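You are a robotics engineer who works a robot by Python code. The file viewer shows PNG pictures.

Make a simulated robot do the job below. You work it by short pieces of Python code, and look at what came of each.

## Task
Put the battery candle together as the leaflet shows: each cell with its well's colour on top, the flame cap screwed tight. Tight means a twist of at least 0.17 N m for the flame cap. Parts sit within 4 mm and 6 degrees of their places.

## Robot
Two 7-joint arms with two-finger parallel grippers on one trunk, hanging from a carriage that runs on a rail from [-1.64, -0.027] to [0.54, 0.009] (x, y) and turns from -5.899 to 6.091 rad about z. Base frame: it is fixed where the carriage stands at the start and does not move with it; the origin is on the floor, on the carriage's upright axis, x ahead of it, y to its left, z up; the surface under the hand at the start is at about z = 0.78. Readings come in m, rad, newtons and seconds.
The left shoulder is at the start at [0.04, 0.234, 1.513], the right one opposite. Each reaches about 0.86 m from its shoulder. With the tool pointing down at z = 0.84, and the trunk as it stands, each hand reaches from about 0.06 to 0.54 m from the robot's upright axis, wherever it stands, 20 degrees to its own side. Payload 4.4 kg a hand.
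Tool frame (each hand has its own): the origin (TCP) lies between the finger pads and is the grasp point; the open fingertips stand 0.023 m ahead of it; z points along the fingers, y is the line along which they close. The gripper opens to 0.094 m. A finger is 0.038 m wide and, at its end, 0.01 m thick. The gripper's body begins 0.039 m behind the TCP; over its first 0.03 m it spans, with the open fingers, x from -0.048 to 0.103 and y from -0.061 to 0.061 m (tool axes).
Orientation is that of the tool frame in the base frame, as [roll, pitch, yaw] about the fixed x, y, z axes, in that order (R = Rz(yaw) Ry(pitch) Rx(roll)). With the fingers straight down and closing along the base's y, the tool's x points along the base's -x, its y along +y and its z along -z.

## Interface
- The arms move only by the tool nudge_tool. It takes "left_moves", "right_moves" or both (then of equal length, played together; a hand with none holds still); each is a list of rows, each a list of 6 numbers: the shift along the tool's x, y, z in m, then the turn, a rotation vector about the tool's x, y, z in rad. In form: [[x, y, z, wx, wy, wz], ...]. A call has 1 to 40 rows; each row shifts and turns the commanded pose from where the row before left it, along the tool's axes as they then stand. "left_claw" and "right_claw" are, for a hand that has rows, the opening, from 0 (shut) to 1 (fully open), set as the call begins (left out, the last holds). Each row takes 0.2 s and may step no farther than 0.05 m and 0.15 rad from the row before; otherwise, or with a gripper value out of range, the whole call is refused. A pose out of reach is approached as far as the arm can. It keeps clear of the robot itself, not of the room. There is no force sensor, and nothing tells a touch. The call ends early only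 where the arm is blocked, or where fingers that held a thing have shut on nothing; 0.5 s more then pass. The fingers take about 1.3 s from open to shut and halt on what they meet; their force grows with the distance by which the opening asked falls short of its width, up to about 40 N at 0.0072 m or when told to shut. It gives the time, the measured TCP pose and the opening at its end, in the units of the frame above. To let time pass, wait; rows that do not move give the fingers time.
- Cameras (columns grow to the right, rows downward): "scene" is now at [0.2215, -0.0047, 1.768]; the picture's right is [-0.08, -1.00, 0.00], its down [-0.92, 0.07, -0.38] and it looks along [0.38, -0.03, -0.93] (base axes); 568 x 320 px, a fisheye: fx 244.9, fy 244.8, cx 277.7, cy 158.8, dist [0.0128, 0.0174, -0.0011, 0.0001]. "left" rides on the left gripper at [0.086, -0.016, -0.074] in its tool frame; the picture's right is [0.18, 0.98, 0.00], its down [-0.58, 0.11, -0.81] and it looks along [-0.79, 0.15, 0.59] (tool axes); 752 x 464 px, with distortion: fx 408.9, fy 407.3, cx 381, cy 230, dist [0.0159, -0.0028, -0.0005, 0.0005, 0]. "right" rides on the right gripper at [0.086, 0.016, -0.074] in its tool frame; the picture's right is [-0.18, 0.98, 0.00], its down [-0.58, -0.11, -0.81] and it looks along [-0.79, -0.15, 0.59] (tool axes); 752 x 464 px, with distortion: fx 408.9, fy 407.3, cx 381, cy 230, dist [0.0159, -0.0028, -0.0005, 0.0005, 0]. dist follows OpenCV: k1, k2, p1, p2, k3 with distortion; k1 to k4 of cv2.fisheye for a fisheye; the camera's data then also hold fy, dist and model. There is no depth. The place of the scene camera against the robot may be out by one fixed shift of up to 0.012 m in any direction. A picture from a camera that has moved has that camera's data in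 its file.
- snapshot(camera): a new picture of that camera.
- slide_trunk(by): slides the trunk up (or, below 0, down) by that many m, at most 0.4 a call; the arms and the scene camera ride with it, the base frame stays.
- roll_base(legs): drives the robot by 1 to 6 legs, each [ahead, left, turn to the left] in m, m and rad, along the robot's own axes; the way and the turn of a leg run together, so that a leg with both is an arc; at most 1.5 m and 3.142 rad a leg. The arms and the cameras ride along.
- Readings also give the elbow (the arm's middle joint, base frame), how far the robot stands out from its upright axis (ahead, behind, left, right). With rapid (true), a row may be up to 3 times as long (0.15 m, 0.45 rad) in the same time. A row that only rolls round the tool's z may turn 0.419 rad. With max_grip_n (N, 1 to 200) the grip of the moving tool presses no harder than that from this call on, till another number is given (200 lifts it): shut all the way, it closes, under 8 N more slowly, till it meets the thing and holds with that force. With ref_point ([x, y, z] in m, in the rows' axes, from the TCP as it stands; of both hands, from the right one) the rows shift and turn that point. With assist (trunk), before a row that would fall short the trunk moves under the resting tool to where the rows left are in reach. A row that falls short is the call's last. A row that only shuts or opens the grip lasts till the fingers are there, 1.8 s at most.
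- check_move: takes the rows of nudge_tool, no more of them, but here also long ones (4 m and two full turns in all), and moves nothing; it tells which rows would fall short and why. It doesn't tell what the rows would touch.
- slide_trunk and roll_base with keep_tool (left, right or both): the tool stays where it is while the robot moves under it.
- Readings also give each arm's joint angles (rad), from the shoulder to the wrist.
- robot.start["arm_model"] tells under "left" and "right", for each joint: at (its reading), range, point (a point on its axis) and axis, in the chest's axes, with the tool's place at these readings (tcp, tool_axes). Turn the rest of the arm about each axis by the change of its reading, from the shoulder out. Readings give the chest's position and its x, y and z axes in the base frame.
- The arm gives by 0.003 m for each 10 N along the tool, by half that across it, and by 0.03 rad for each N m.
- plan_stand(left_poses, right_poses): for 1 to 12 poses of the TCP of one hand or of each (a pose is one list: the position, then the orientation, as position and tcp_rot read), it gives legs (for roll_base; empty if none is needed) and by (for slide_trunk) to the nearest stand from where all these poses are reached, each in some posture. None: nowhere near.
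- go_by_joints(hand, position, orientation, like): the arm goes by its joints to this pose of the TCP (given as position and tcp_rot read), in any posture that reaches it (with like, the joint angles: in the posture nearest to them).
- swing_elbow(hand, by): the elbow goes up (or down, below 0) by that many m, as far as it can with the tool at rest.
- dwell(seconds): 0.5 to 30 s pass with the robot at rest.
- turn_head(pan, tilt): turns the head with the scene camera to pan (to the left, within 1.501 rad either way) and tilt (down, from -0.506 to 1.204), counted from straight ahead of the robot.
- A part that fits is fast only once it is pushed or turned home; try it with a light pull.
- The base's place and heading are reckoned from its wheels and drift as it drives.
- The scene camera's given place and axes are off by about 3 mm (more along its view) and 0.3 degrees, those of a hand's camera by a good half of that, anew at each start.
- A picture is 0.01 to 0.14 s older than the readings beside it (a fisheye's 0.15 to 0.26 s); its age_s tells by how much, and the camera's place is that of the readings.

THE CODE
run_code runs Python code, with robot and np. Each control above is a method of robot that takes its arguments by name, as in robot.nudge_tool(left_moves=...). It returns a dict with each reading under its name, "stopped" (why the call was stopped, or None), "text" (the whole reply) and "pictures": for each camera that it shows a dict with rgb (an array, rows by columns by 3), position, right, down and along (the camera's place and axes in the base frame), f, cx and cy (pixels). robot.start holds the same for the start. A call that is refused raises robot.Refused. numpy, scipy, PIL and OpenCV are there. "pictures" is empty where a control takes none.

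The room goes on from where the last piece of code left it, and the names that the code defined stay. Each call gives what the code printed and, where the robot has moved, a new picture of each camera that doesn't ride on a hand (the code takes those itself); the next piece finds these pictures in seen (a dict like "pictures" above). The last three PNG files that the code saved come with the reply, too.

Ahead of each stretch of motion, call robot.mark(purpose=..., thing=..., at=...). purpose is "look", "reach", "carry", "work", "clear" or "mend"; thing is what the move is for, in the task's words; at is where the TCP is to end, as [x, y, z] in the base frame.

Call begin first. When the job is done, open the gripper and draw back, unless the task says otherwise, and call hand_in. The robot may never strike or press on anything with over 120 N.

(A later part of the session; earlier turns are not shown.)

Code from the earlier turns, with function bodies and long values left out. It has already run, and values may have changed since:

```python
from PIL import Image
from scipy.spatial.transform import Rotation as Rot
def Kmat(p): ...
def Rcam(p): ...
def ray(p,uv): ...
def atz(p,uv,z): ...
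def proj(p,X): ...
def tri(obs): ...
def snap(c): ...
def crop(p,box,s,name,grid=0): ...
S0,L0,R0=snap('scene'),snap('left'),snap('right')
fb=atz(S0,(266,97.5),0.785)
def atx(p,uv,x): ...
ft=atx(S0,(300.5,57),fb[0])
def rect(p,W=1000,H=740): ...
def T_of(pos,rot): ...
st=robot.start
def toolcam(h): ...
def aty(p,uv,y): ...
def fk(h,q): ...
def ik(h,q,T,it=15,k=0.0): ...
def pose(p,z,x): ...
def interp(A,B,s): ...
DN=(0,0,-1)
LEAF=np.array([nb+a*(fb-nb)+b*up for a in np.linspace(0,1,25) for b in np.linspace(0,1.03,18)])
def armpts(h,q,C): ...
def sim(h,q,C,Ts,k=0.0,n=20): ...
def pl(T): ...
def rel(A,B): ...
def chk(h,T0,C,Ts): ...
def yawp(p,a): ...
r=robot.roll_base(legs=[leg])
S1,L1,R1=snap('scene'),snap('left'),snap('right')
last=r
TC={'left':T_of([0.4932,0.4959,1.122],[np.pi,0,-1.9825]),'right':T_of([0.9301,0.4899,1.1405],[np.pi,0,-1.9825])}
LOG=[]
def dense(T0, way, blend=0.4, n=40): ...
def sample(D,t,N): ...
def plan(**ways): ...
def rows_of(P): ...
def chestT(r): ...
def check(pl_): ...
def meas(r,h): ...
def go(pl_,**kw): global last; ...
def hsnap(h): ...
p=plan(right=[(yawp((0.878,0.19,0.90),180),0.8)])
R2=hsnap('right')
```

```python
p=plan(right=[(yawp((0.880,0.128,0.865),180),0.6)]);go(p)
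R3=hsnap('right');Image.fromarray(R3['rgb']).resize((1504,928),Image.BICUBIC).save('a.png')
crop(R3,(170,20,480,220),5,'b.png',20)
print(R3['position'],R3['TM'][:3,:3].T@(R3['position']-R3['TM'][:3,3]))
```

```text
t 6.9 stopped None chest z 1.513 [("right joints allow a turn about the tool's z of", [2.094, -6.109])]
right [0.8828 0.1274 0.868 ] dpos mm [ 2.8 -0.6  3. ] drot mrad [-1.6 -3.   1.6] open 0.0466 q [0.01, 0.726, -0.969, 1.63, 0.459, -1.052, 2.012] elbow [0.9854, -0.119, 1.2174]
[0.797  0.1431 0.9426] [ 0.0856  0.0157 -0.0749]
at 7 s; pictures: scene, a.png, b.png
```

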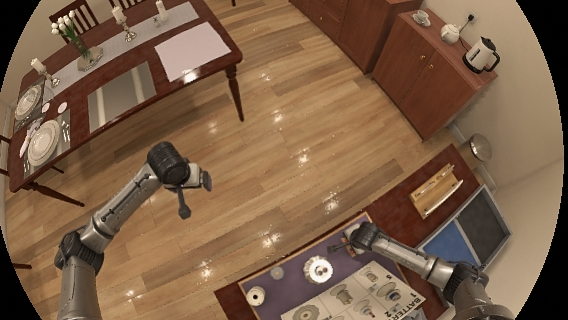

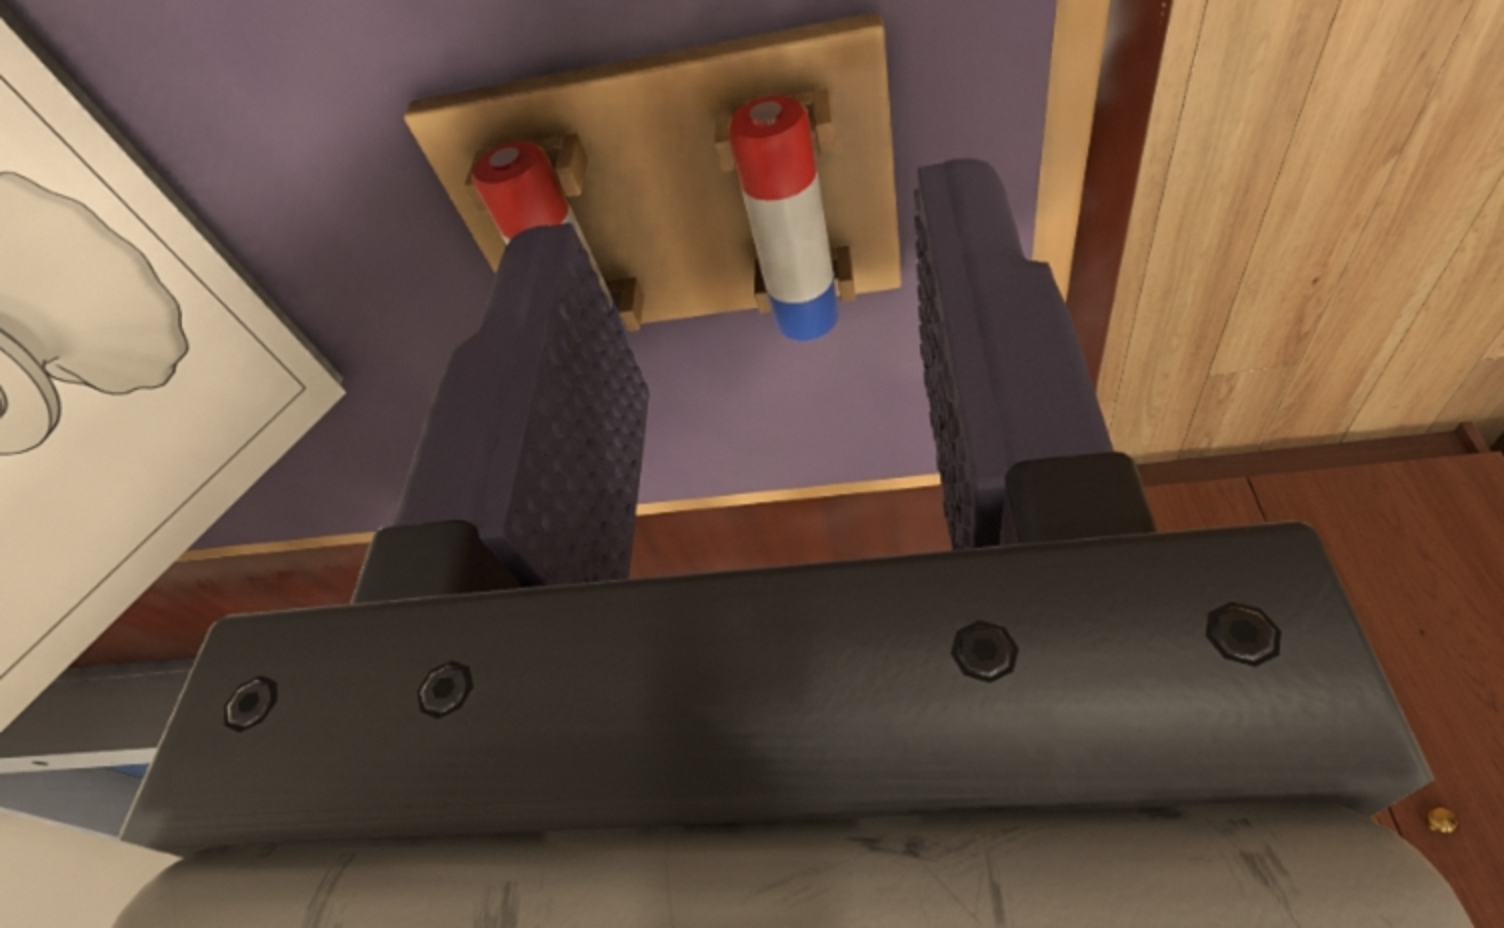

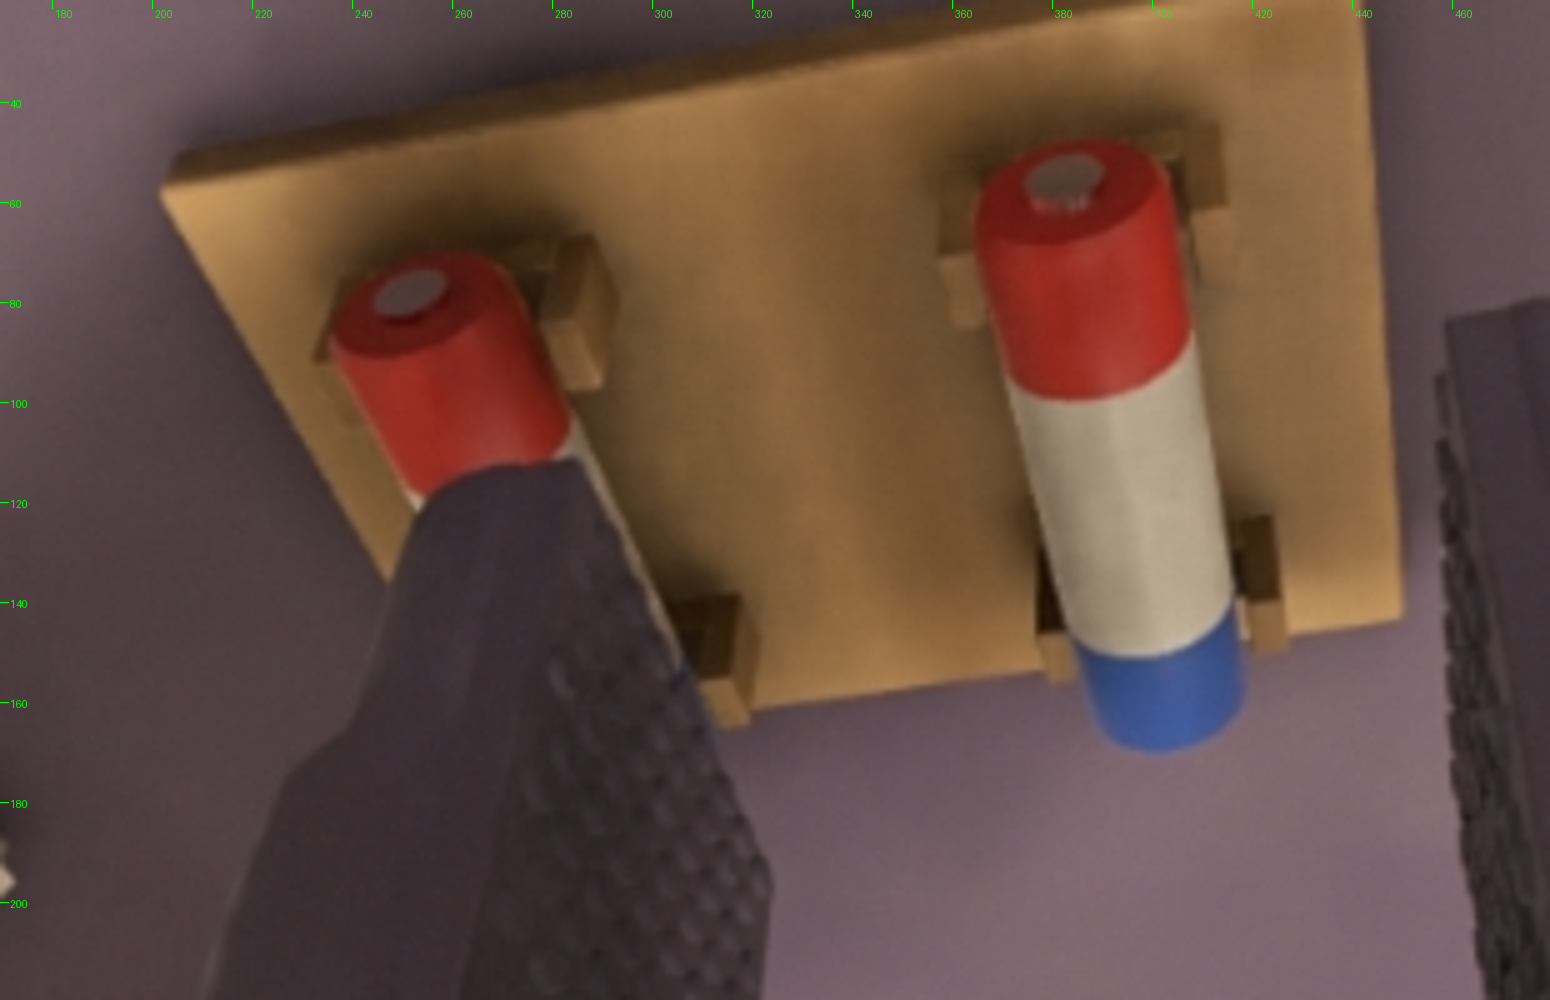

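```python
from scipy.optimize import least_squares
pts=dict(nub1=((235.2,45.3),(382.2,55.1)),nub2=((133,64.2),(251.2,77.8)),plA=((94.6,47.6),(201.5,57.5)),plB=((283.2,10),(441.8,13.2)),plC=((325.3,122.5),(450,143)),plAb=((99,41.2),(205,50)),
 ch2a=((162.4,68.3),(284.3,82.5)),ch2b=((168.8,80.4),(290.2,96.8)),ch2c=((155.7,69.4),(277,83.6)),ch2far=((206.3,130.5),(316.3,154.4)),ch2far2=((211,139.8),(319.7,164.3)),ch1l=((218.6,57.2),(357.2,70.7)),ch1far=((294.2,117),(425.7,139.4)),
 leaf=((97.3,171.7),(172.5,196)))
def withpose(p,d):
    q=dict(p);R=Rot.from_rotvec(d[3:]).as_matrix()@Rcam(p);q['position']=p['position']+d[:3];q['right'],q['down'],q['along']=R.T;return q
X0=np.array([tri([(R2,a),(R3,b)])[0] for a,b in pts.values()])
def f(x):
    a,b=withpose(R2,x[:6]),withpose(R3,x[6:12]);X=x[12:].reshape(-1,3)
    return np.r_[(proj(a,X)-[v[0] for v in pts.values()]).ravel()/0.3,(proj(b,X)-[v[1] for v in pts.values()]).ravel()/0.3,x[:3]/7e-4,x[3:6]/1e-3,x[6:9]/7e-4,x[9:12]/1e-3]
s=least_squares(f,np.r_[np.zeros(12),X0.ravel()]);print(s.cost,s.x[:12]*1e3)
for n,X,Y in zip(pts,s.x[12:].reshape(-1,3),X0): print(n,X,Y)
crop(R3,(440,60,540,160),8,'a.png',10);crop(R3,(240,100,340,220),8,'b.png',10)
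im1=crop(R1,(160,110,280,220),6,'c.png',10);im2=crop(R1,(520,50,620,190),6,'c.png',10)
im=Image.new('RGB',(1320,840));im.paste(im1,(0,0));im.paste(im2,(720,0));im.save('c.png')
```

```text
10.413912616187027 [-0.5849 -0.0747  0.0904  0.5237 -0.1436 -0.8982  0.5849  0.0747 -0.0904
 -0.5406  0.1823  0.8205]
nub1 [0.8755 0.1289 0.8088] [0.8762 0.1285 0.8075]
nub2 [0.8759 0.0799 0.8083] [0.8773 0.0784 0.8058]
plA [0.8707 0.0601 0.7977] [0.8721 0.0581 0.7948]
plB [0.8704 0.1508 0.7976] [0.8708 0.1507 0.7967]
plC [0.9305 0.1508 0.7975] [0.9316 0.1507 0.7963]
plAb [0.8704 0.0604 0.7929] [0.8718 0.0584 0.79  ]
ch2a [0.8806 0.0907 0.8072] [0.8819 0.0895 0.805 ]
ch2b [0.8853 0.0916 0.8097] [0.8867 0.0904 0.8075]
ch2c [0.8799 0.0883 0.8083] [0.8812 0.0871 0.8062]
ch2far [0.9164 0.0918 0.8083] [0.9184 0.0906 0.8059]
ch2far2 [0.9217 0.0918 0.8093] [0.9237 0.0906 0.807 ]
ch1l [0.8795 0.119  0.8088] [0.8805 0.1185 0.8071]
ch1far [0.9156 0.1403 0.8094] [0.9167 0.14   0.808 ]
leaf [0.941  0.0028 0.7983] [ 0.9455 -0.0024  0.7935]
at 7 s; pictures: a.png, b.png, c.png
```

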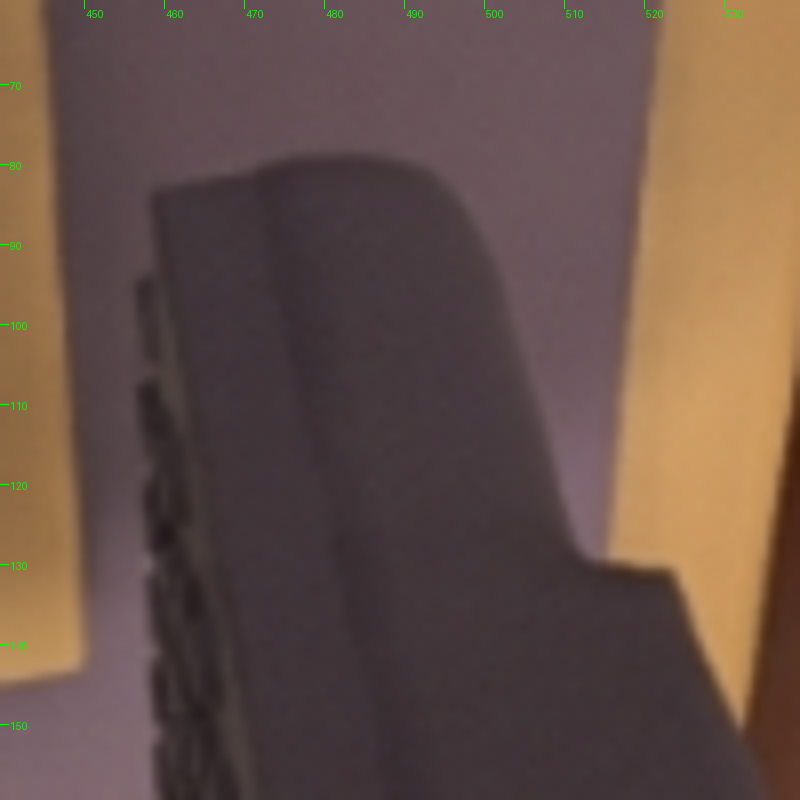

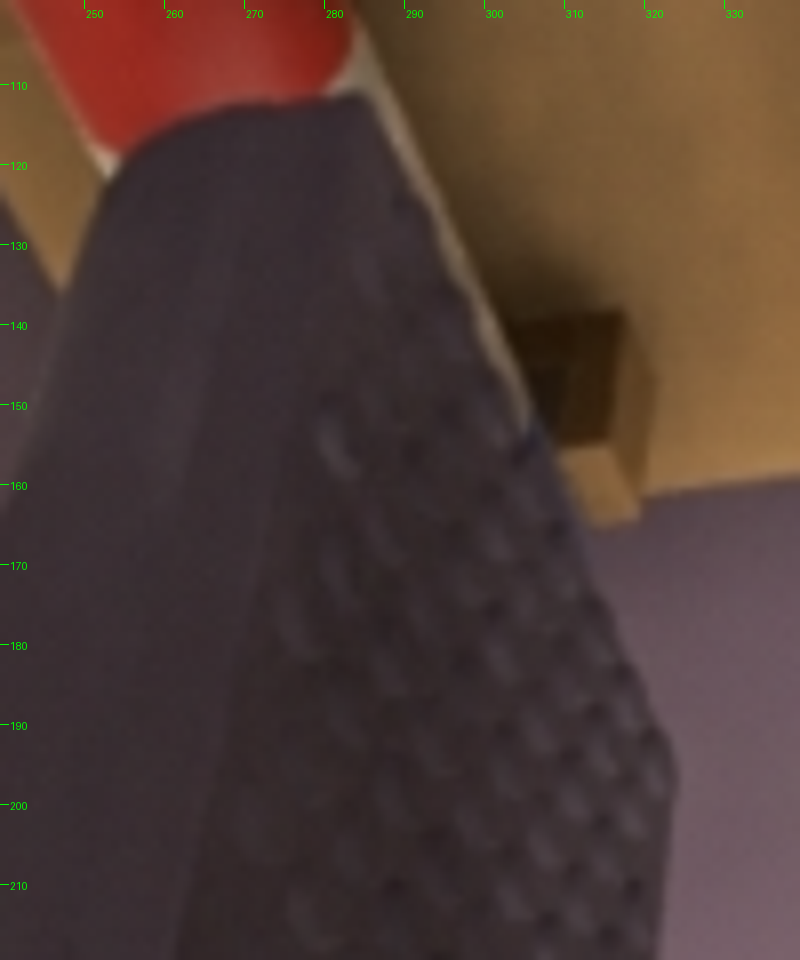

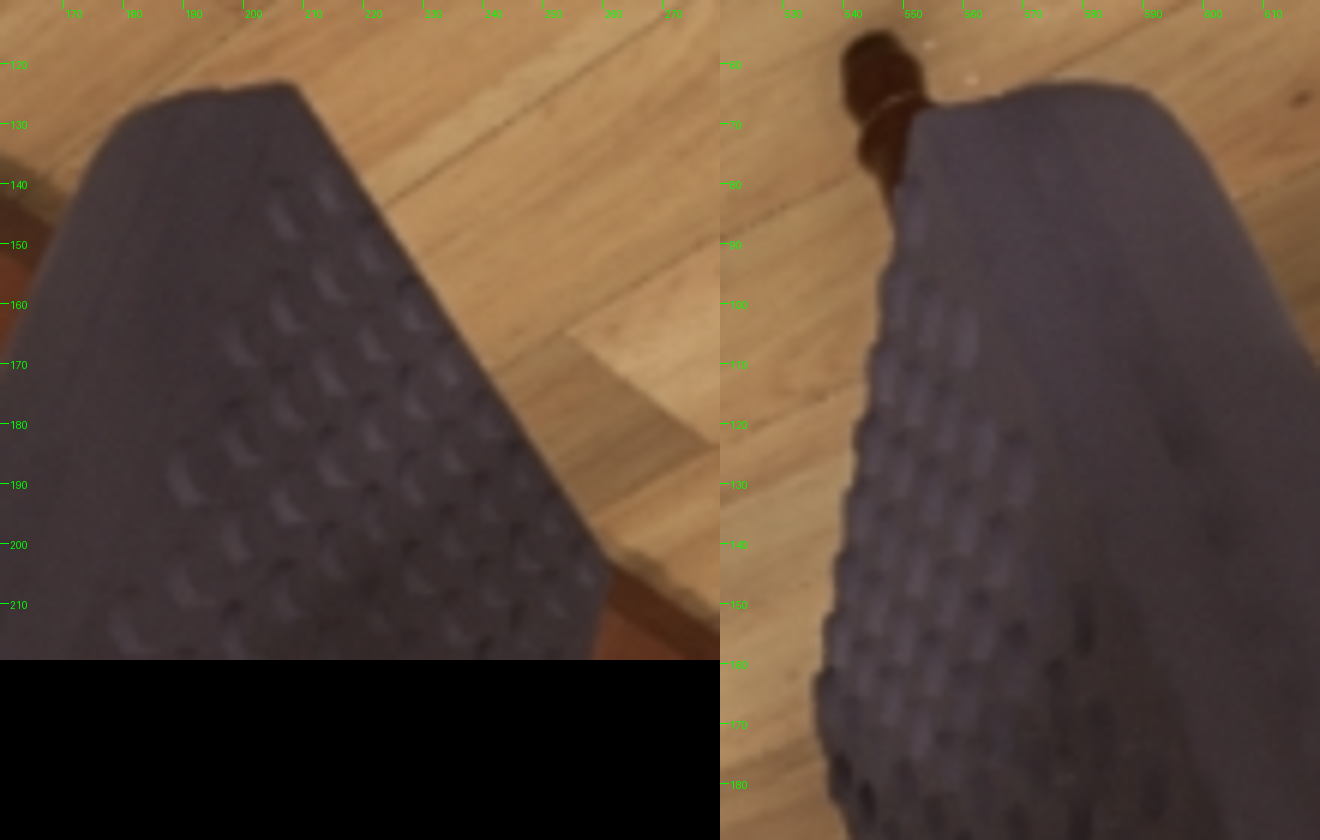

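```python
def toolcam(h):
    s=1 if h=='left' else -1
    p=dict(L0); p['position']=np.array([0.086,-0.016*s,-0.074]); p['right']=np.array([0.1835*s,0.983,0]);p['down']=np.array([-0.5827,0.1088*s,-0.8054]);p['along']=np.array([-0.7917,0.1478*s,0.5927]);return p
tr=toolcam('right')
obs=[(0,-1,.0939,(208.5,123.3)),(1,-1,.0939,(261.5,203.5)),(0,1,.0939,(551.5,68)),(1,1,.0939,(535.5,168)),(0,-1,.0466,(285,110.7)),(1,-1,.0466,(324.5,194.5)),(0,1,.0466,(458.3,83))]
def f(x): return np.concatenate([proj(tr,[x[2*k],x[4+k]+s*(o/2+x[6]),x[2*k+1]])-uv for k,s,o,uv in obs])
s=least_squares(f,[.019,.022,-.019,.022,0,0,0]);print(s.x*1e3,s.fun.round(1))
from scipy.ndimage import map_coordinates, gaussian_filter
from PIL import ImageDraw
def circ(c,n,r,N=120):
    n=np.array(n,float);n/=np.linalg.norm(n);a=np.cross([0,1,0],n);a/=np.linalg.norm(a);b=np.cross(n,a)
    t=np.linspace(0,2*np.pi,N,endpoint=False)[:,None];return np.array(c)+r*(a*np.cos(t)+b*np.sin(t))
def overlay(p,box,s,name,curves,grid=20):
    im=crop(p,box,s,name,grid);d=ImageDraw.Draw(im)
    for X in curves:
        for u,v in (proj(p,X).reshape(-1,2)-box[:2]+.5)*s: d.ellipse([u-1,v-1,u+1,v+1],fill=(0,255,0))
    im.save(name)
def cdist(p,X,uvs):
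    P=proj(p,X);A=P;B=np.roll(P,-1,0);out=[]
    for uv in np.array(uvs,float):
        t=np.clip(((uv-A)*(B-A)).sum(1)/((B-A)**2).sum(1),0,1);D=uv-(A+t[:,None]*(B-A));d=np.linalg.norm(D,axis=1);i=d.argmin();e=(B-A)[i]
        out.append(d[i]*np.sign(e[0]*D[i,1]-e[1]*D[i,0]))
    return np.array(out)
for p_,n,box in((R3,'a.png',(330,20,470,190)),(R2,'b.png',(100,20,320,170))):
    overlay(p_,box,6,n,[circ((x,y,z),(1,0,0),.00715) for x in (.8775,.8915,.9165,.9265) for y,z in ((.1286,.8078),(.0788,.807))])
```

```text
[ 18.63    22.3267 -18.2212  22.3439   0.0412   0.2935   0.9981] [-0.2 -0.3  0.2 -0.7  0.  -0.1  0.1  0.2  0.2  0.2 -0.3  0.5 -0.   0.2]
at 7 s; pictures: a.png, b.png
```

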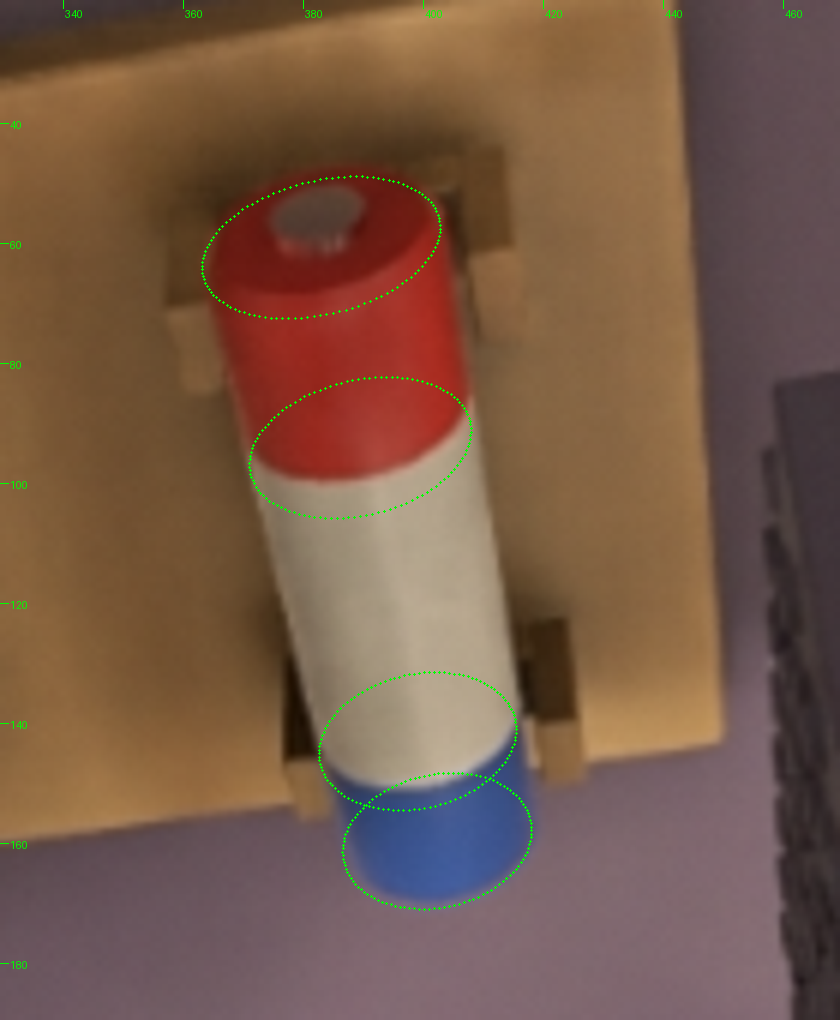

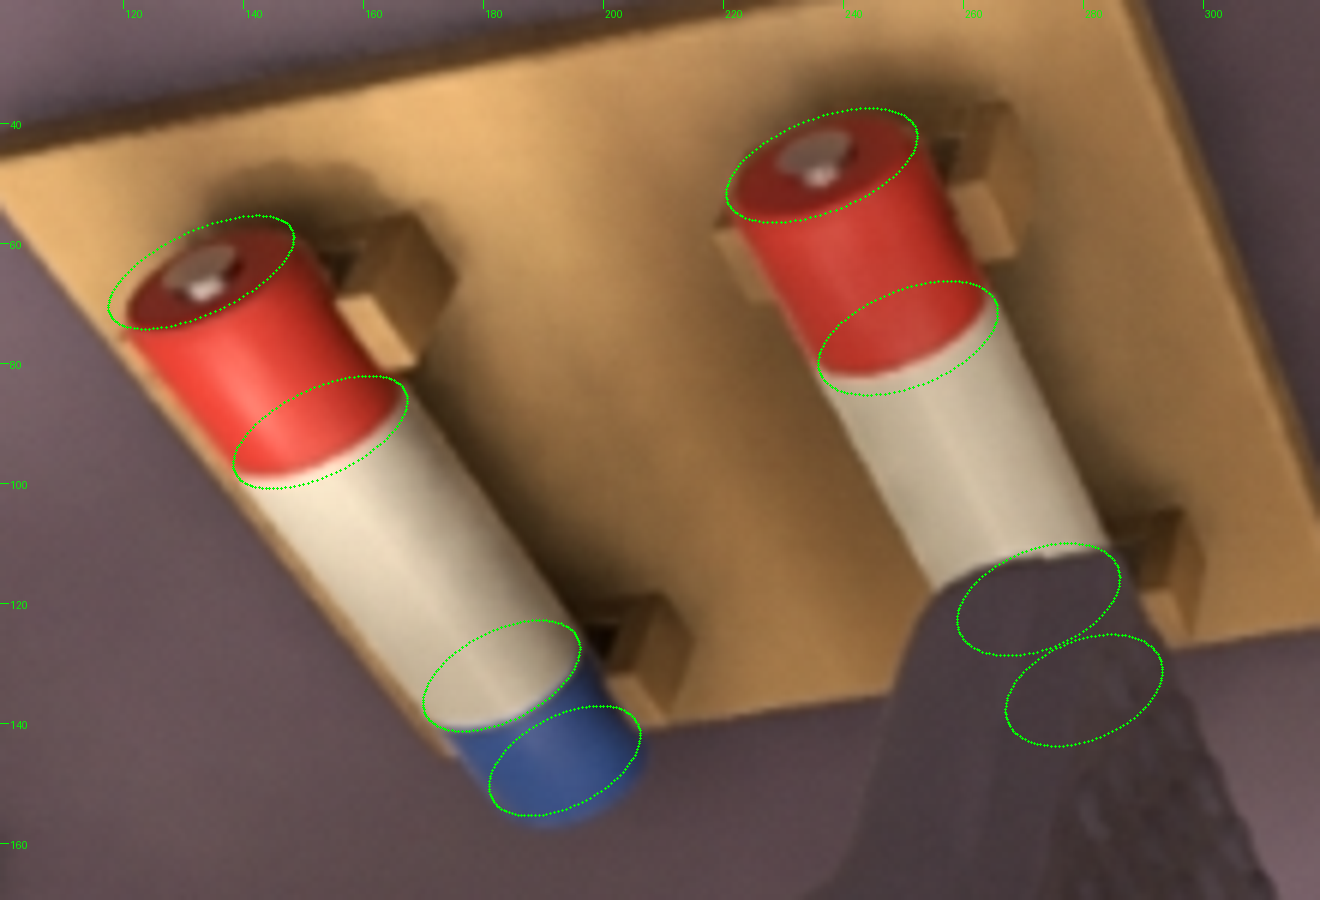

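```python
CH=T_of([0.5365,0.008,1.513],[0,0,1.1591])
for tcs,r in LOG:
    F=CH@fk('right',r['right_joint angles'])[0];print(1e3*(F[:3,3]-tcs['right'][:3,3]),1e3*Rot.from_matrix(F[:3,:3]@tcs['right'][:3,:3].T).as_rotvec(),r['chest position'])
r=robot.snapshot(camera='right');print(r['text'],r['pictures']['right']['position'])
def pitchT(ref_w,ref_t,pitch,az=0):
    # fingers lean toward -x by pitch (deg), camera starts on the -x side; then turned by az about z
    a=np.radians(pitch);T=pose((0,0,0),(-np.sin(a),0,-np.cos(a)),(-np.cos(a),0,np.sin(a)))
    T[:3,:3]=Rot.from_euler('z',az,degrees=True).as_matrix()@T[:3,:3];T[:3,3]=np.array(ref_w)-T[:3,:3]@np.array(ref_t);return T
CORN=(-0.0184,0,0.0225)
sim('right',last['right_joint angles'],CH,[('red',pitchT((.905,.129,.804),CORN,15)),('up',pitchT((.9,.129,.86),CORN,20)),('ins',pitchT((.735,.085,.91),CORN,105,20)),('b',pitchT((.89,.08,.9),CORN,55)),('blue',pitchT((.906,.079,.803),CORN,55)),('b',pitchT((.85,.08,.96),CORN,30)),('ins',pitchT((.725,.085,.92),CORN,-35)),('b',pitchT((.8,.08,.97),CORN,40)),('hold',pitchT((.725,.085,.85),CORN,85,20))])
```

```text
[ 2.8605 -0.0723  0.585 ] [-3.5938 -0.4759 -2.4555] [0.536, 0.0085, 1.513]
[ 3.1625 -1.4413  3.0616] [-0.9016  0.2533  1.1029] [0.5359, 0.0086, 1.513]
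taken [0.797  0.1431 0.9426]
red      [ 0.07  0.7  -0.98  1.38  0.91 -0.84  1.64] err 0.000 min|q6| 0.84 elbow [ 0.99 -0.1   1.21] min y -0.12 leaf 0.15
up       [ 0.06  0.82 -0.95  1.59  1.01 -0.92  1.66] err 0.000 min|q6| 0.85 elbow [ 1.01 -0.12  1.24] min y -0.12 leaf 0.15
ins      [ 0.17  0.35 -0.98  0.72  2.09 -1.96  0.63] err 0.000 min|q6| 0.92 elbow [ 0.9  -0.02  1.16] min y -0.12 leaf 0.15
b        [-0.04  0.87 -0.8   1.42  1.87 -1.14  0.96] err 0.000 min|q6| 1.14 elbow [ 1.02 -0.15  1.26] min y -0.15 leaf 0.14
blue     [ 0.09  0.62 -0.82  0.84  1.86 -1.25  0.64] err 0.000 min|q6| 1.15 elbow [ 0.97 -0.08  1.2 ] min y -0.15 leaf 0.11
b        [-0.07  1.03 -0.92  1.99  1.13 -0.91  1.78] err 0.000 min|q6| 0.87 elbow [ 1.05 -0.17  1.3 ] min y -0.17 leaf 0.12
ins      [-0.1   0.35 -1.28  1.75 -0.39 -1.86  2.43] err 0.000 min|q6| 0.94 elbow [ 0.85 -0.11  1.15] min y -0.17 leaf 0.10
b        [-0.07  0.99 -0.94  2.    1.28 -0.88  1.7 ] err 0.000 min|q6| 0.88 elbow [ 1.04 -0.17  1.29] min y -0.17 leaf 0.10
hold     [ 0.17  0.38 -1.04  0.78  1.94 -1.63  0.61] err 0.000 min|q6| 0.89 elbow [ 0.9  -0.02  1.16] min y -0.16 leaf 0.14
at 7 s; pictures: none, as the robot has not moved
```

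```python
def camT(p):
    T=np.eye(4);T[:3,:3]=Rcam(p);T[:3,3]=p['position'];return T
HE={h:camT(toolcam(h)) for h in('left','right')}
def est(p):
    return interp(p['TM'],camT(p)@np.linalg.inv(HE[p['h']]),0.5)
def setcam(p,T):
    q=dict(p);q['position']=T[:3,3].copy();q['right'],q['down'],q['along']=T[:3,:3].T;return q
def fix(p): return setcam(p,est(p)@HE[p['h']])
def shift(T,d):
    T=T.copy();T[:3,3]+=np.array(d);return T
OFF={'right':np.array([.003,-.0005,.0027]),'left':np.zeros(3)}
G1=pitchT((.9045,.129,.8043),CORN,14)
p=plan(right=[(shift(G1,np.array([0,0,.013])-OFF['right']),0.45)]);go(p,right_claw=0.2)
R4=hsnap('right');E=est(R4);print(E[:3,3],1e3*(E[:3,3]-TC['right'][:3,3]),1e3*((CH@fk('right',last['right_joint angles'])[0])[:3,3]-TC['right'][:3,3]))
crop(R4,(130,10,530,290),4,'a.png',20)
```

```text
t 8.1 stopped None chest z 1.513 [("right joints allow a turn about the tool's z of", [2.269, -5.934])]
right [0.8908 0.1286 0.8425] dpos mm [ 1.7 -0.9  1.6] drot mrad [ 1.6 -5.3  3.2] open 0.0186 q [0.056, 0.721, -0.97, 1.445, 0.853, -0.869, 1.696] elbow [0.9887, -0.1072, 1.2184]
[0.8908 0.1289 0.8425] [ 1.6798 -0.6404  1.5912] [ 1.552  -1.2673  0.679 ]
at 8 s; pictures: scene, a.png
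```

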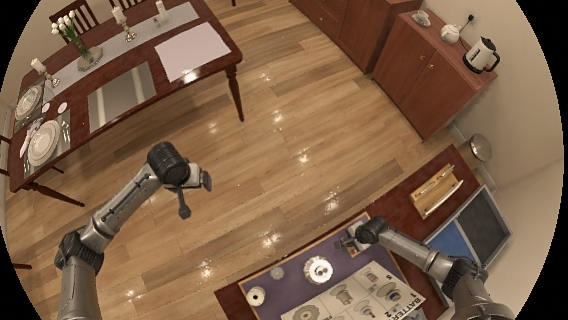

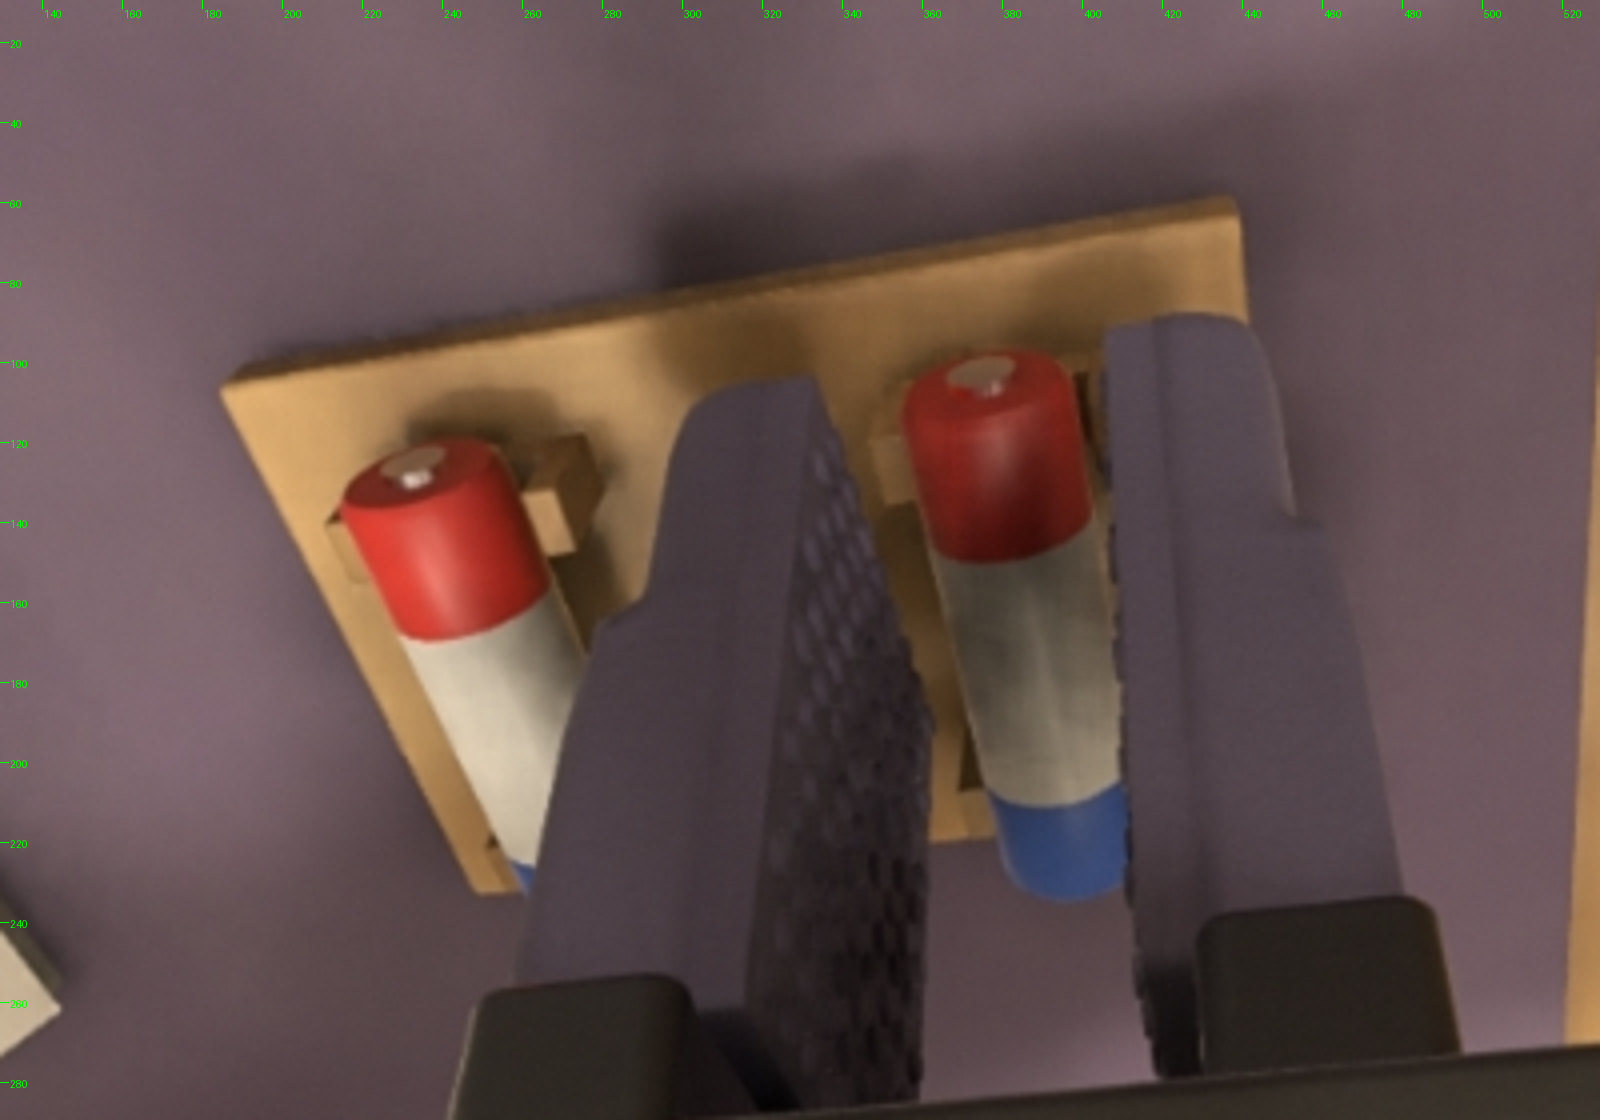

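```python
p4=dict(nub1=(374.8,102.5),nub2=(232.6,125.2),plA=(184,107.2),plB=(439.3,63),plAb=(190,100.7),ch2a=(267.7,131.3),ch2b=(273.6,147),ch2c=(259.8,132.3),ch1l=(346.5,118.5),leaf=(144.5,261.5))
def BA(views,tracks,sp=5e-4,sr=1.2e-3):
    names=list(tracks);n=len(views)
    X0=np.array([tri([(views[i],uv) for i,uv in tracks[k].items()])[0] for k in names])
    def f(x):
        V=[withpose(v,x[6*i:6*i+6]) for i,v in enumerate(views)];X=x[6*n:].reshape(-1,3)
        res=[(proj(V[i],X[j])-uv)/0.35 for j,k in enumerate(names) for i,uv in tracks[k].items()]
        return np.r_[np.concatenate(res),(x[:6*n].reshape(-1,6)/([sp]*3+[sr]*3)).ravel()]
    s=least_squares(f,np.r_[np.zeros(6*n),X0.ravel()],x_scale=1e-3);print('cost',s.cost);print(s.x[:6*n].reshape(-1,6)*1e3)
    return [withpose(v,s.x[6*i:6*i+6]) for i,v in enumerate(views)],dict(zip(names,s.x[6*n:].reshape(-1,3)))
tracks={k:{0:v[0],1:v[1]} for k,v in pts.items()}
for k,v in p4.items(): tracks[k][2]=v
V,PX=BA([fix(R2),fix(R3),fix(R4)],tracks)
for k,v in PX.items(): print(k,v)
E=camT(V[2])@np.linalg.inv(HE['right']);print('corner',(E@np.r_[CORN,1])[:3])
```

```text
cost 15.588128143328033
[[-0.349   0.0869 -0.1402  0.5416 -0.3435 -0.6147]
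 [ 0.4795 -0.6053  0.1721 -0.9203  0.4153  0.5398]
 [-0.1305  0.5184 -0.0318  0.4255 -0.0139 -0.1376]]
nub1 [0.876  0.1283 0.8074]
nub2 [0.8769 0.0783 0.806 ]
plA [0.8721 0.0576 0.7944]
plB [0.8708 0.1503 0.7961]
plC [0.9316 0.1503 0.7959]
plAb [0.8716 0.0581 0.7898]
ch2a [0.8814 0.0894 0.8052]
ch2b [0.8863 0.0903 0.8076]
ch2c [0.8808 0.0869 0.8063]
ch2far [0.9177 0.0906 0.8064]
ch2far2 [0.923  0.0906 0.8075]
ch1l [0.8802 0.1181 0.8071]
ch1far [0.9165 0.1397 0.8078]
leaf [ 0.943  -0.0001  0.7955]
corner [0.9032 0.1295 0.8162]
at 8 s; pictures: none, as the robot has not moved
```

```python
def hold(h,n=1): return {h:[TC[h]]*(n+1)}
go(plan(right=[(shift(TC['right'],(.0013,-.0009,-.0132)),0.15)]))
go(hold('right'),right_claw=0.0,max_grip_n=25)
R5=hsnap('right');E=est(R5);print('corner',(E@np.r_[CORN,1])[:3])
crop(R5,(130,10,530,290),4,'a.png',20)
```

```text
t 8.7 stopped None chest z 1.5132 [("right joints allow a turn about the tool's z of", [2.269, -6.109])]
right [0.8929 0.1292 0.8305] dpos mm [2.5 0.6 2.8] drot mrad [ 1.6 -3.3  3.2] open 0.0187 q [0.075, 0.707, -0.997, 1.395, 0.874, -0.84, 1.676] elbow [0.9883, -0.1045, 1.2129]
t 10.0 stopped None chest z 1.513 [("right joints allow a turn about the tool's z of", [2.269, -6.109])]
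right [0.8936 0.1294 0.8306] dpos mm [3.2 0.8 2.9] drot mrad [ 1.6 -3.3  3.2] open 0.0127 q [0.075, 0.707, -0.997, 1.393, 0.876, -0.84, 1.672] elbow [0.9843, -0.1014, 1.2105]
corner [0.9057 0.1299 0.8049]
at 10 s; pictures: scene, a.png
```

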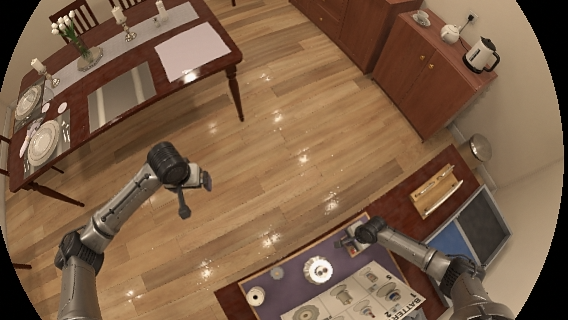

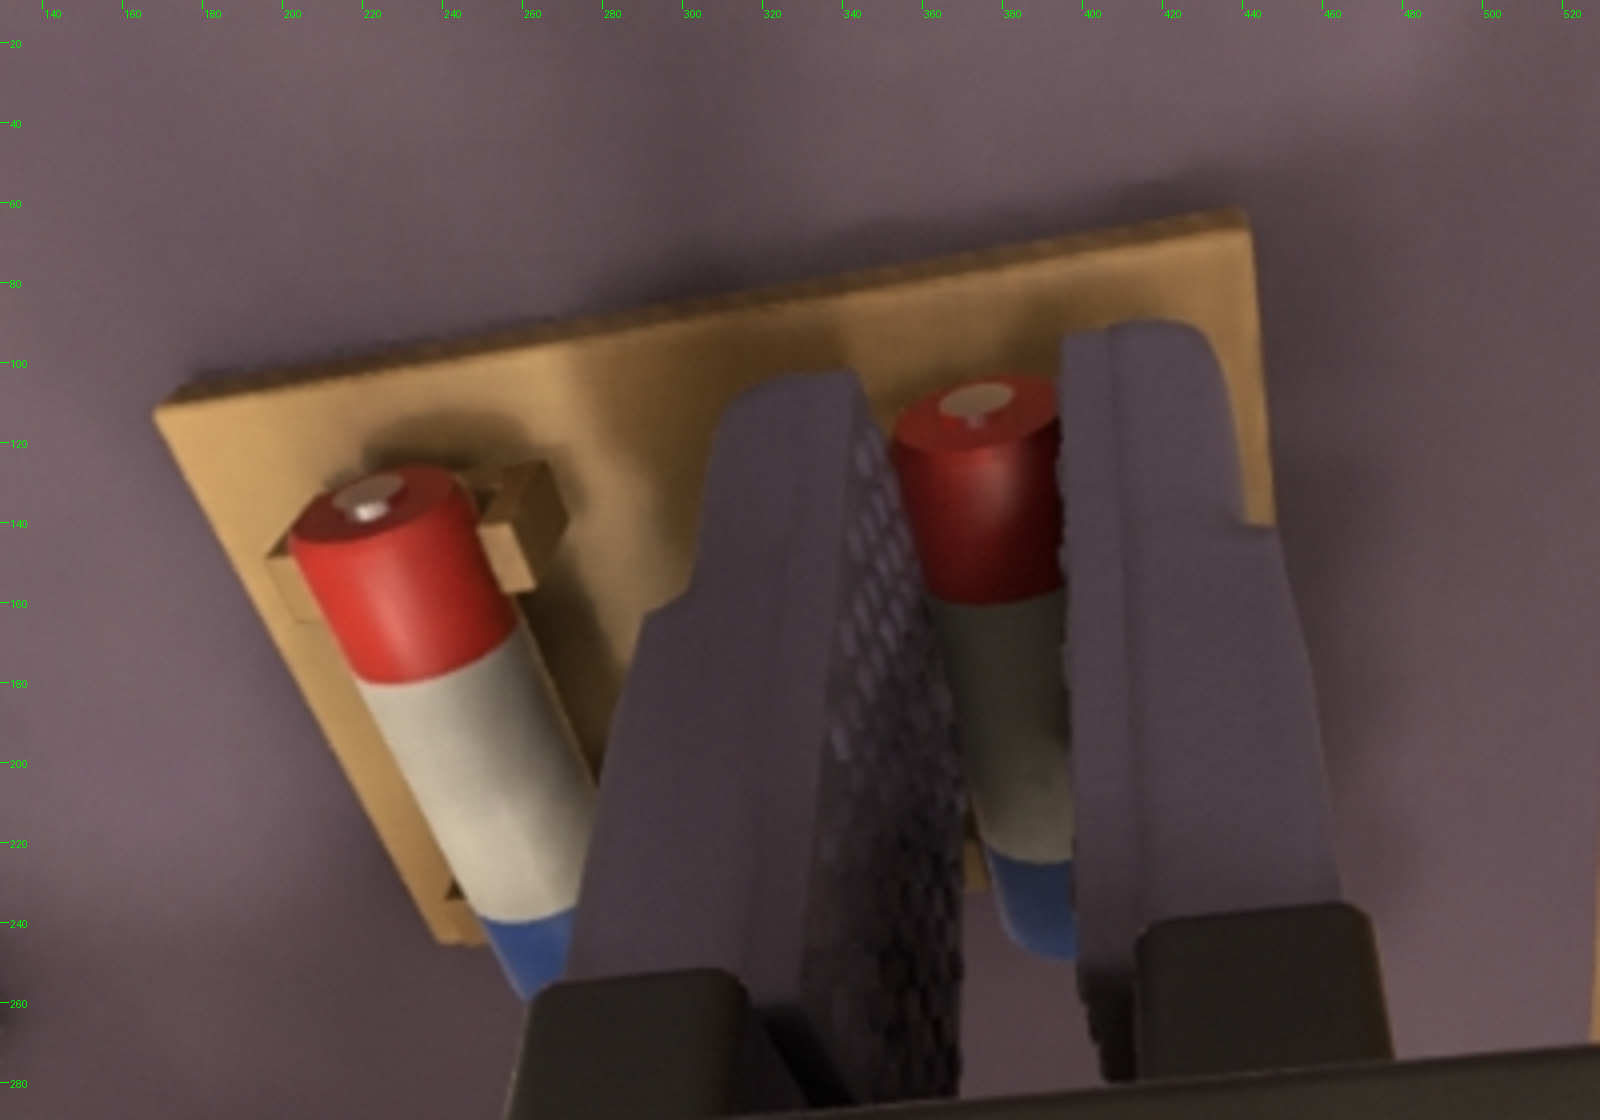

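```python
p5=dict(nub2=(221.6,132.6),plA=(167.3,112.2),plB=(442.3,66.5),ch2a=(257.2,139.5),ch2b=(263.8,156.3),ch2c=(248.6,140.6),plAb=(175,105.5))
for k,v in p5.items(): tracks[k][3]=v
V,PX=BA([fix(R2),fix(R3),fix(R4),fix(R5)],tracks)
E5=camT(V[3])@np.linalg.inv(HE['right']);print('corner',(E5@np.r_[CORN,1])[:3],PX['nub1'],proj(V[3],PX['nub1']))
nub_t=(np.linalg.inv(E5)@np.r_[PX['nub1'],1])[:3];print(nub_t,aty(tr,(373.4,109.4),0.0001))
a=np.radians(14);ax_t=np.array([-np.cos(a),0,-np.sin(a)]);nub_t[1]=0
def intool(p): return setcam(p,HE[p['h']])
overlay(intool(R5),(320,80,440,280),6,'a.png',[circ(nub_t+ax_t*s_,ax_t,r_) for s_,r_ in((0,.0027),(.0012,.007),(.014,.007),(.0395,.007),(.05,.007))])
BOT1=nub_t+ax_t*0.05
def tiltp(p,yaw,tilt):
    T=yawp(p,yaw);T[:3,:3]=T[:3,:3]@Rot.from_euler('y',-tilt,degrees=True).as_matrix().T;return T
def look(p,yaw,tilt):
    o=np.array([np.cos(np.radians(yaw)),np.sin(np.radians(yaw)),0]);t=np.radians(tilt)
    return pose(p,-o*np.sin(t)+np.array(DN)*np.cos(t),o)
LH=look((0.665,0.24,0.985),115,25)
print(proj(setcam(L0,LH@HE['left']),[(.742,.085,.905),(.742,.085,.97),(.732,.085,.79),(.58,-.12,1.0),(.594,.154,.82)]))
PRE1=pitchT((.744,.086,.927),BOT1,104,10)
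pc=plan(right=[(shift(TC['right'],(0,0,.045)),0.4),(pitchT((.83,.105,.935),BOT1,75,7),0.9),(shift(PRE1,-OFF['right']),0.7)],left=[(LH,0.8)]);check(pc)
print(np.array([(T@np.r_[BOT1,1])[:3] for T in pc['right']]))
```

```text
cost 35.61077213515085
[[-0.324   0.2044 -0.1887  0.62   -0.1717 -0.7857]
 [ 0.5202 -0.3911  0.0675 -0.7309  0.3727  0.5618]
 [-0.1601  0.7512 -0.0877  0.5841  0.0974 -0.4449]
 [-0.0361 -0.5645  0.2089 -0.3379 -0.222   0.5282]]
corner [0.9057 0.1293 0.8052] [0.8758 0.1286 0.8076] [372.129  108.9194]
[ 0.0112 -0.0007  0.0272] [0.0129 0.0001 0.0246]
[[ 355.7734  157.7965]
 [ 347.3999  245.0514]
 [ 358.078    14.1039]
 [  65.2788  271.6245]
 [ 163.0587 -164.1897]]
rows 20 every row is in reach
right [ 0.05  0.52 -0.91  1.05  2.25 -1.77  0.76] elbow [ 0.932  -0.0812  1.1767] leaf 0.133 miny -0.12 min|q6| 0.86
left [ 0.6   0.36 -1.55  1.7   0.99 -1.13 -0.99] elbow [0.3263 0.366  1.2151] leaf 0.359 miny 0.37 min|q6| 1.13
[[0.923  0.1286 0.804 ]
 [0.923  0.1286 0.8186]
 [0.923  0.1286 0.8333]
 [0.9197 0.1278 0.8515]
 [0.912  0.1258 0.8581]
 [0.904  0.1238 0.8649]
 [0.8957 0.1217 0.8719]
 [0.8873 0.1196 0.8793]
 [0.8786 0.1174 0.8869]
 [0.8698 0.1152 0.895 ]
 [0.8609 0.113  0.9034]
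 [0.8518 0.1107 0.9122]
 [0.8425 0.1083 0.9206]
 [0.8318 0.1058 0.9263]
 [0.8201 0.1032 0.9295]
 [0.8075 0.1005 0.9305]
 [0.7943 0.0977 0.9296]
 [0.7808 0.0949 0.928 ]
 [0.7674 0.0921 0.9265]
 [0.7541 0.0893 0.9253]
 [0.741  0.0865 0.9243]]
at 10 s; pictures: scene, a.png
```

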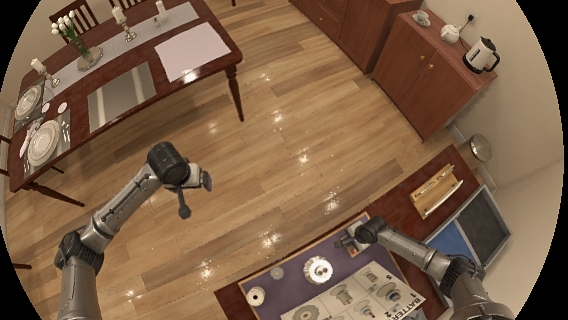

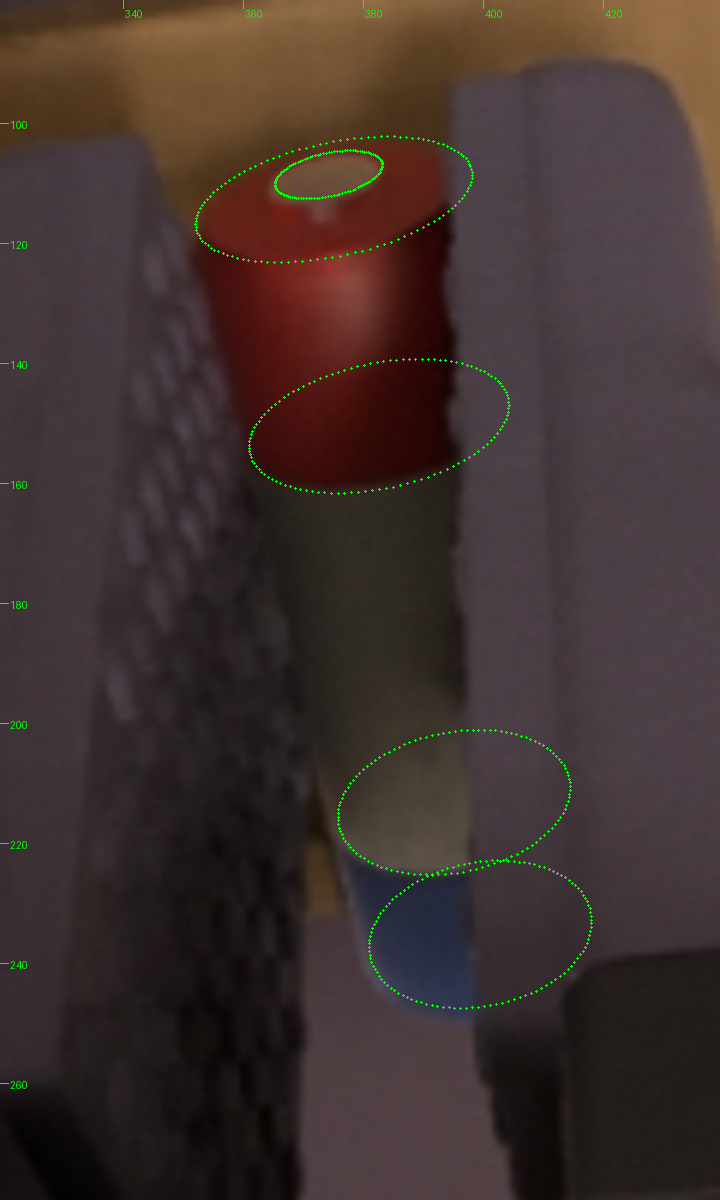

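```python
W1=pitchT((.772,.128,.930),BOT1,104,10)
print(proj(setcam(R0,W1@HE['right']),[(.742,.085,.905),(.723,.085,.905)]))
pc=plan(right=[(shift(TC['right'],(0,0,.045)),0.45),(pitchT((.85,.128,.92),BOT1,65,6),0.95),(shift(W1,-OFF['right']),0.9)],left=[(LH,0.8)]);check(pc)
robot.mark(purpose='carry',thing='cell, red end up, to the red well',at=[float(v) for v in pitchT((.742,.086,.89),BOT1,104,10)[:3,3]])
go(pc)
R6=hsnap('right');L6=hsnap('left')
Image.fromarray(R6['rgb']).resize((1504,928),Image.BICUBIC).save('a.png');Image.fromarray(L6['rgb']).resize((1504,928),Image.BICUBIC).rotate(180).save('b.png')
```

```text
[[333.5024 232.3292]
 [344.2503 208.9236]]
rows 20 every row is in reach
right [ 0.15  0.47 -0.89  0.93  2.26 -1.85  0.78] elbow [ 0.9327 -0.0442  1.1757] leaf 0.153 miny -0.12 min|q6| 0.86
left [ 0.6   0.36 -1.55  1.7   0.99 -1.13 -0.99] elbow [0.3263 0.366  1.2151] leaf 0.359 miny 0.37 min|q6| 1.13
t 14.4 stopped None chest z 1.513 [("left joints allow a turn about the tool's z of", [2.618, -4.712]), ("right joints allow a turn about the tool's z of", [2.443, -3.84])]
right [0.7911 0.1297 0.9606] dpos mm [-1.3 -2.9  0.7] drot mrad [-2.   3.1 -0.4] open 0.0127 q [0.129, 0.473, -0.855, 0.944, 2.231, -1.868, 0.791] elbow [0.9301, -0.0483, 1.1729]
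left [0.6648 0.2405 0.985 ] dpos mm [-0.2  0.5  0. ] drot mrad [ 2.7 -0.3  2.5] open 0.094 q [0.593, 0.358, -1.543, 1.7, 0.977, -1.134, -0.986] elbow [0.3235, 0.3678, 1.2151]
at 14 s; pictures: scene, a.png, b.png
```

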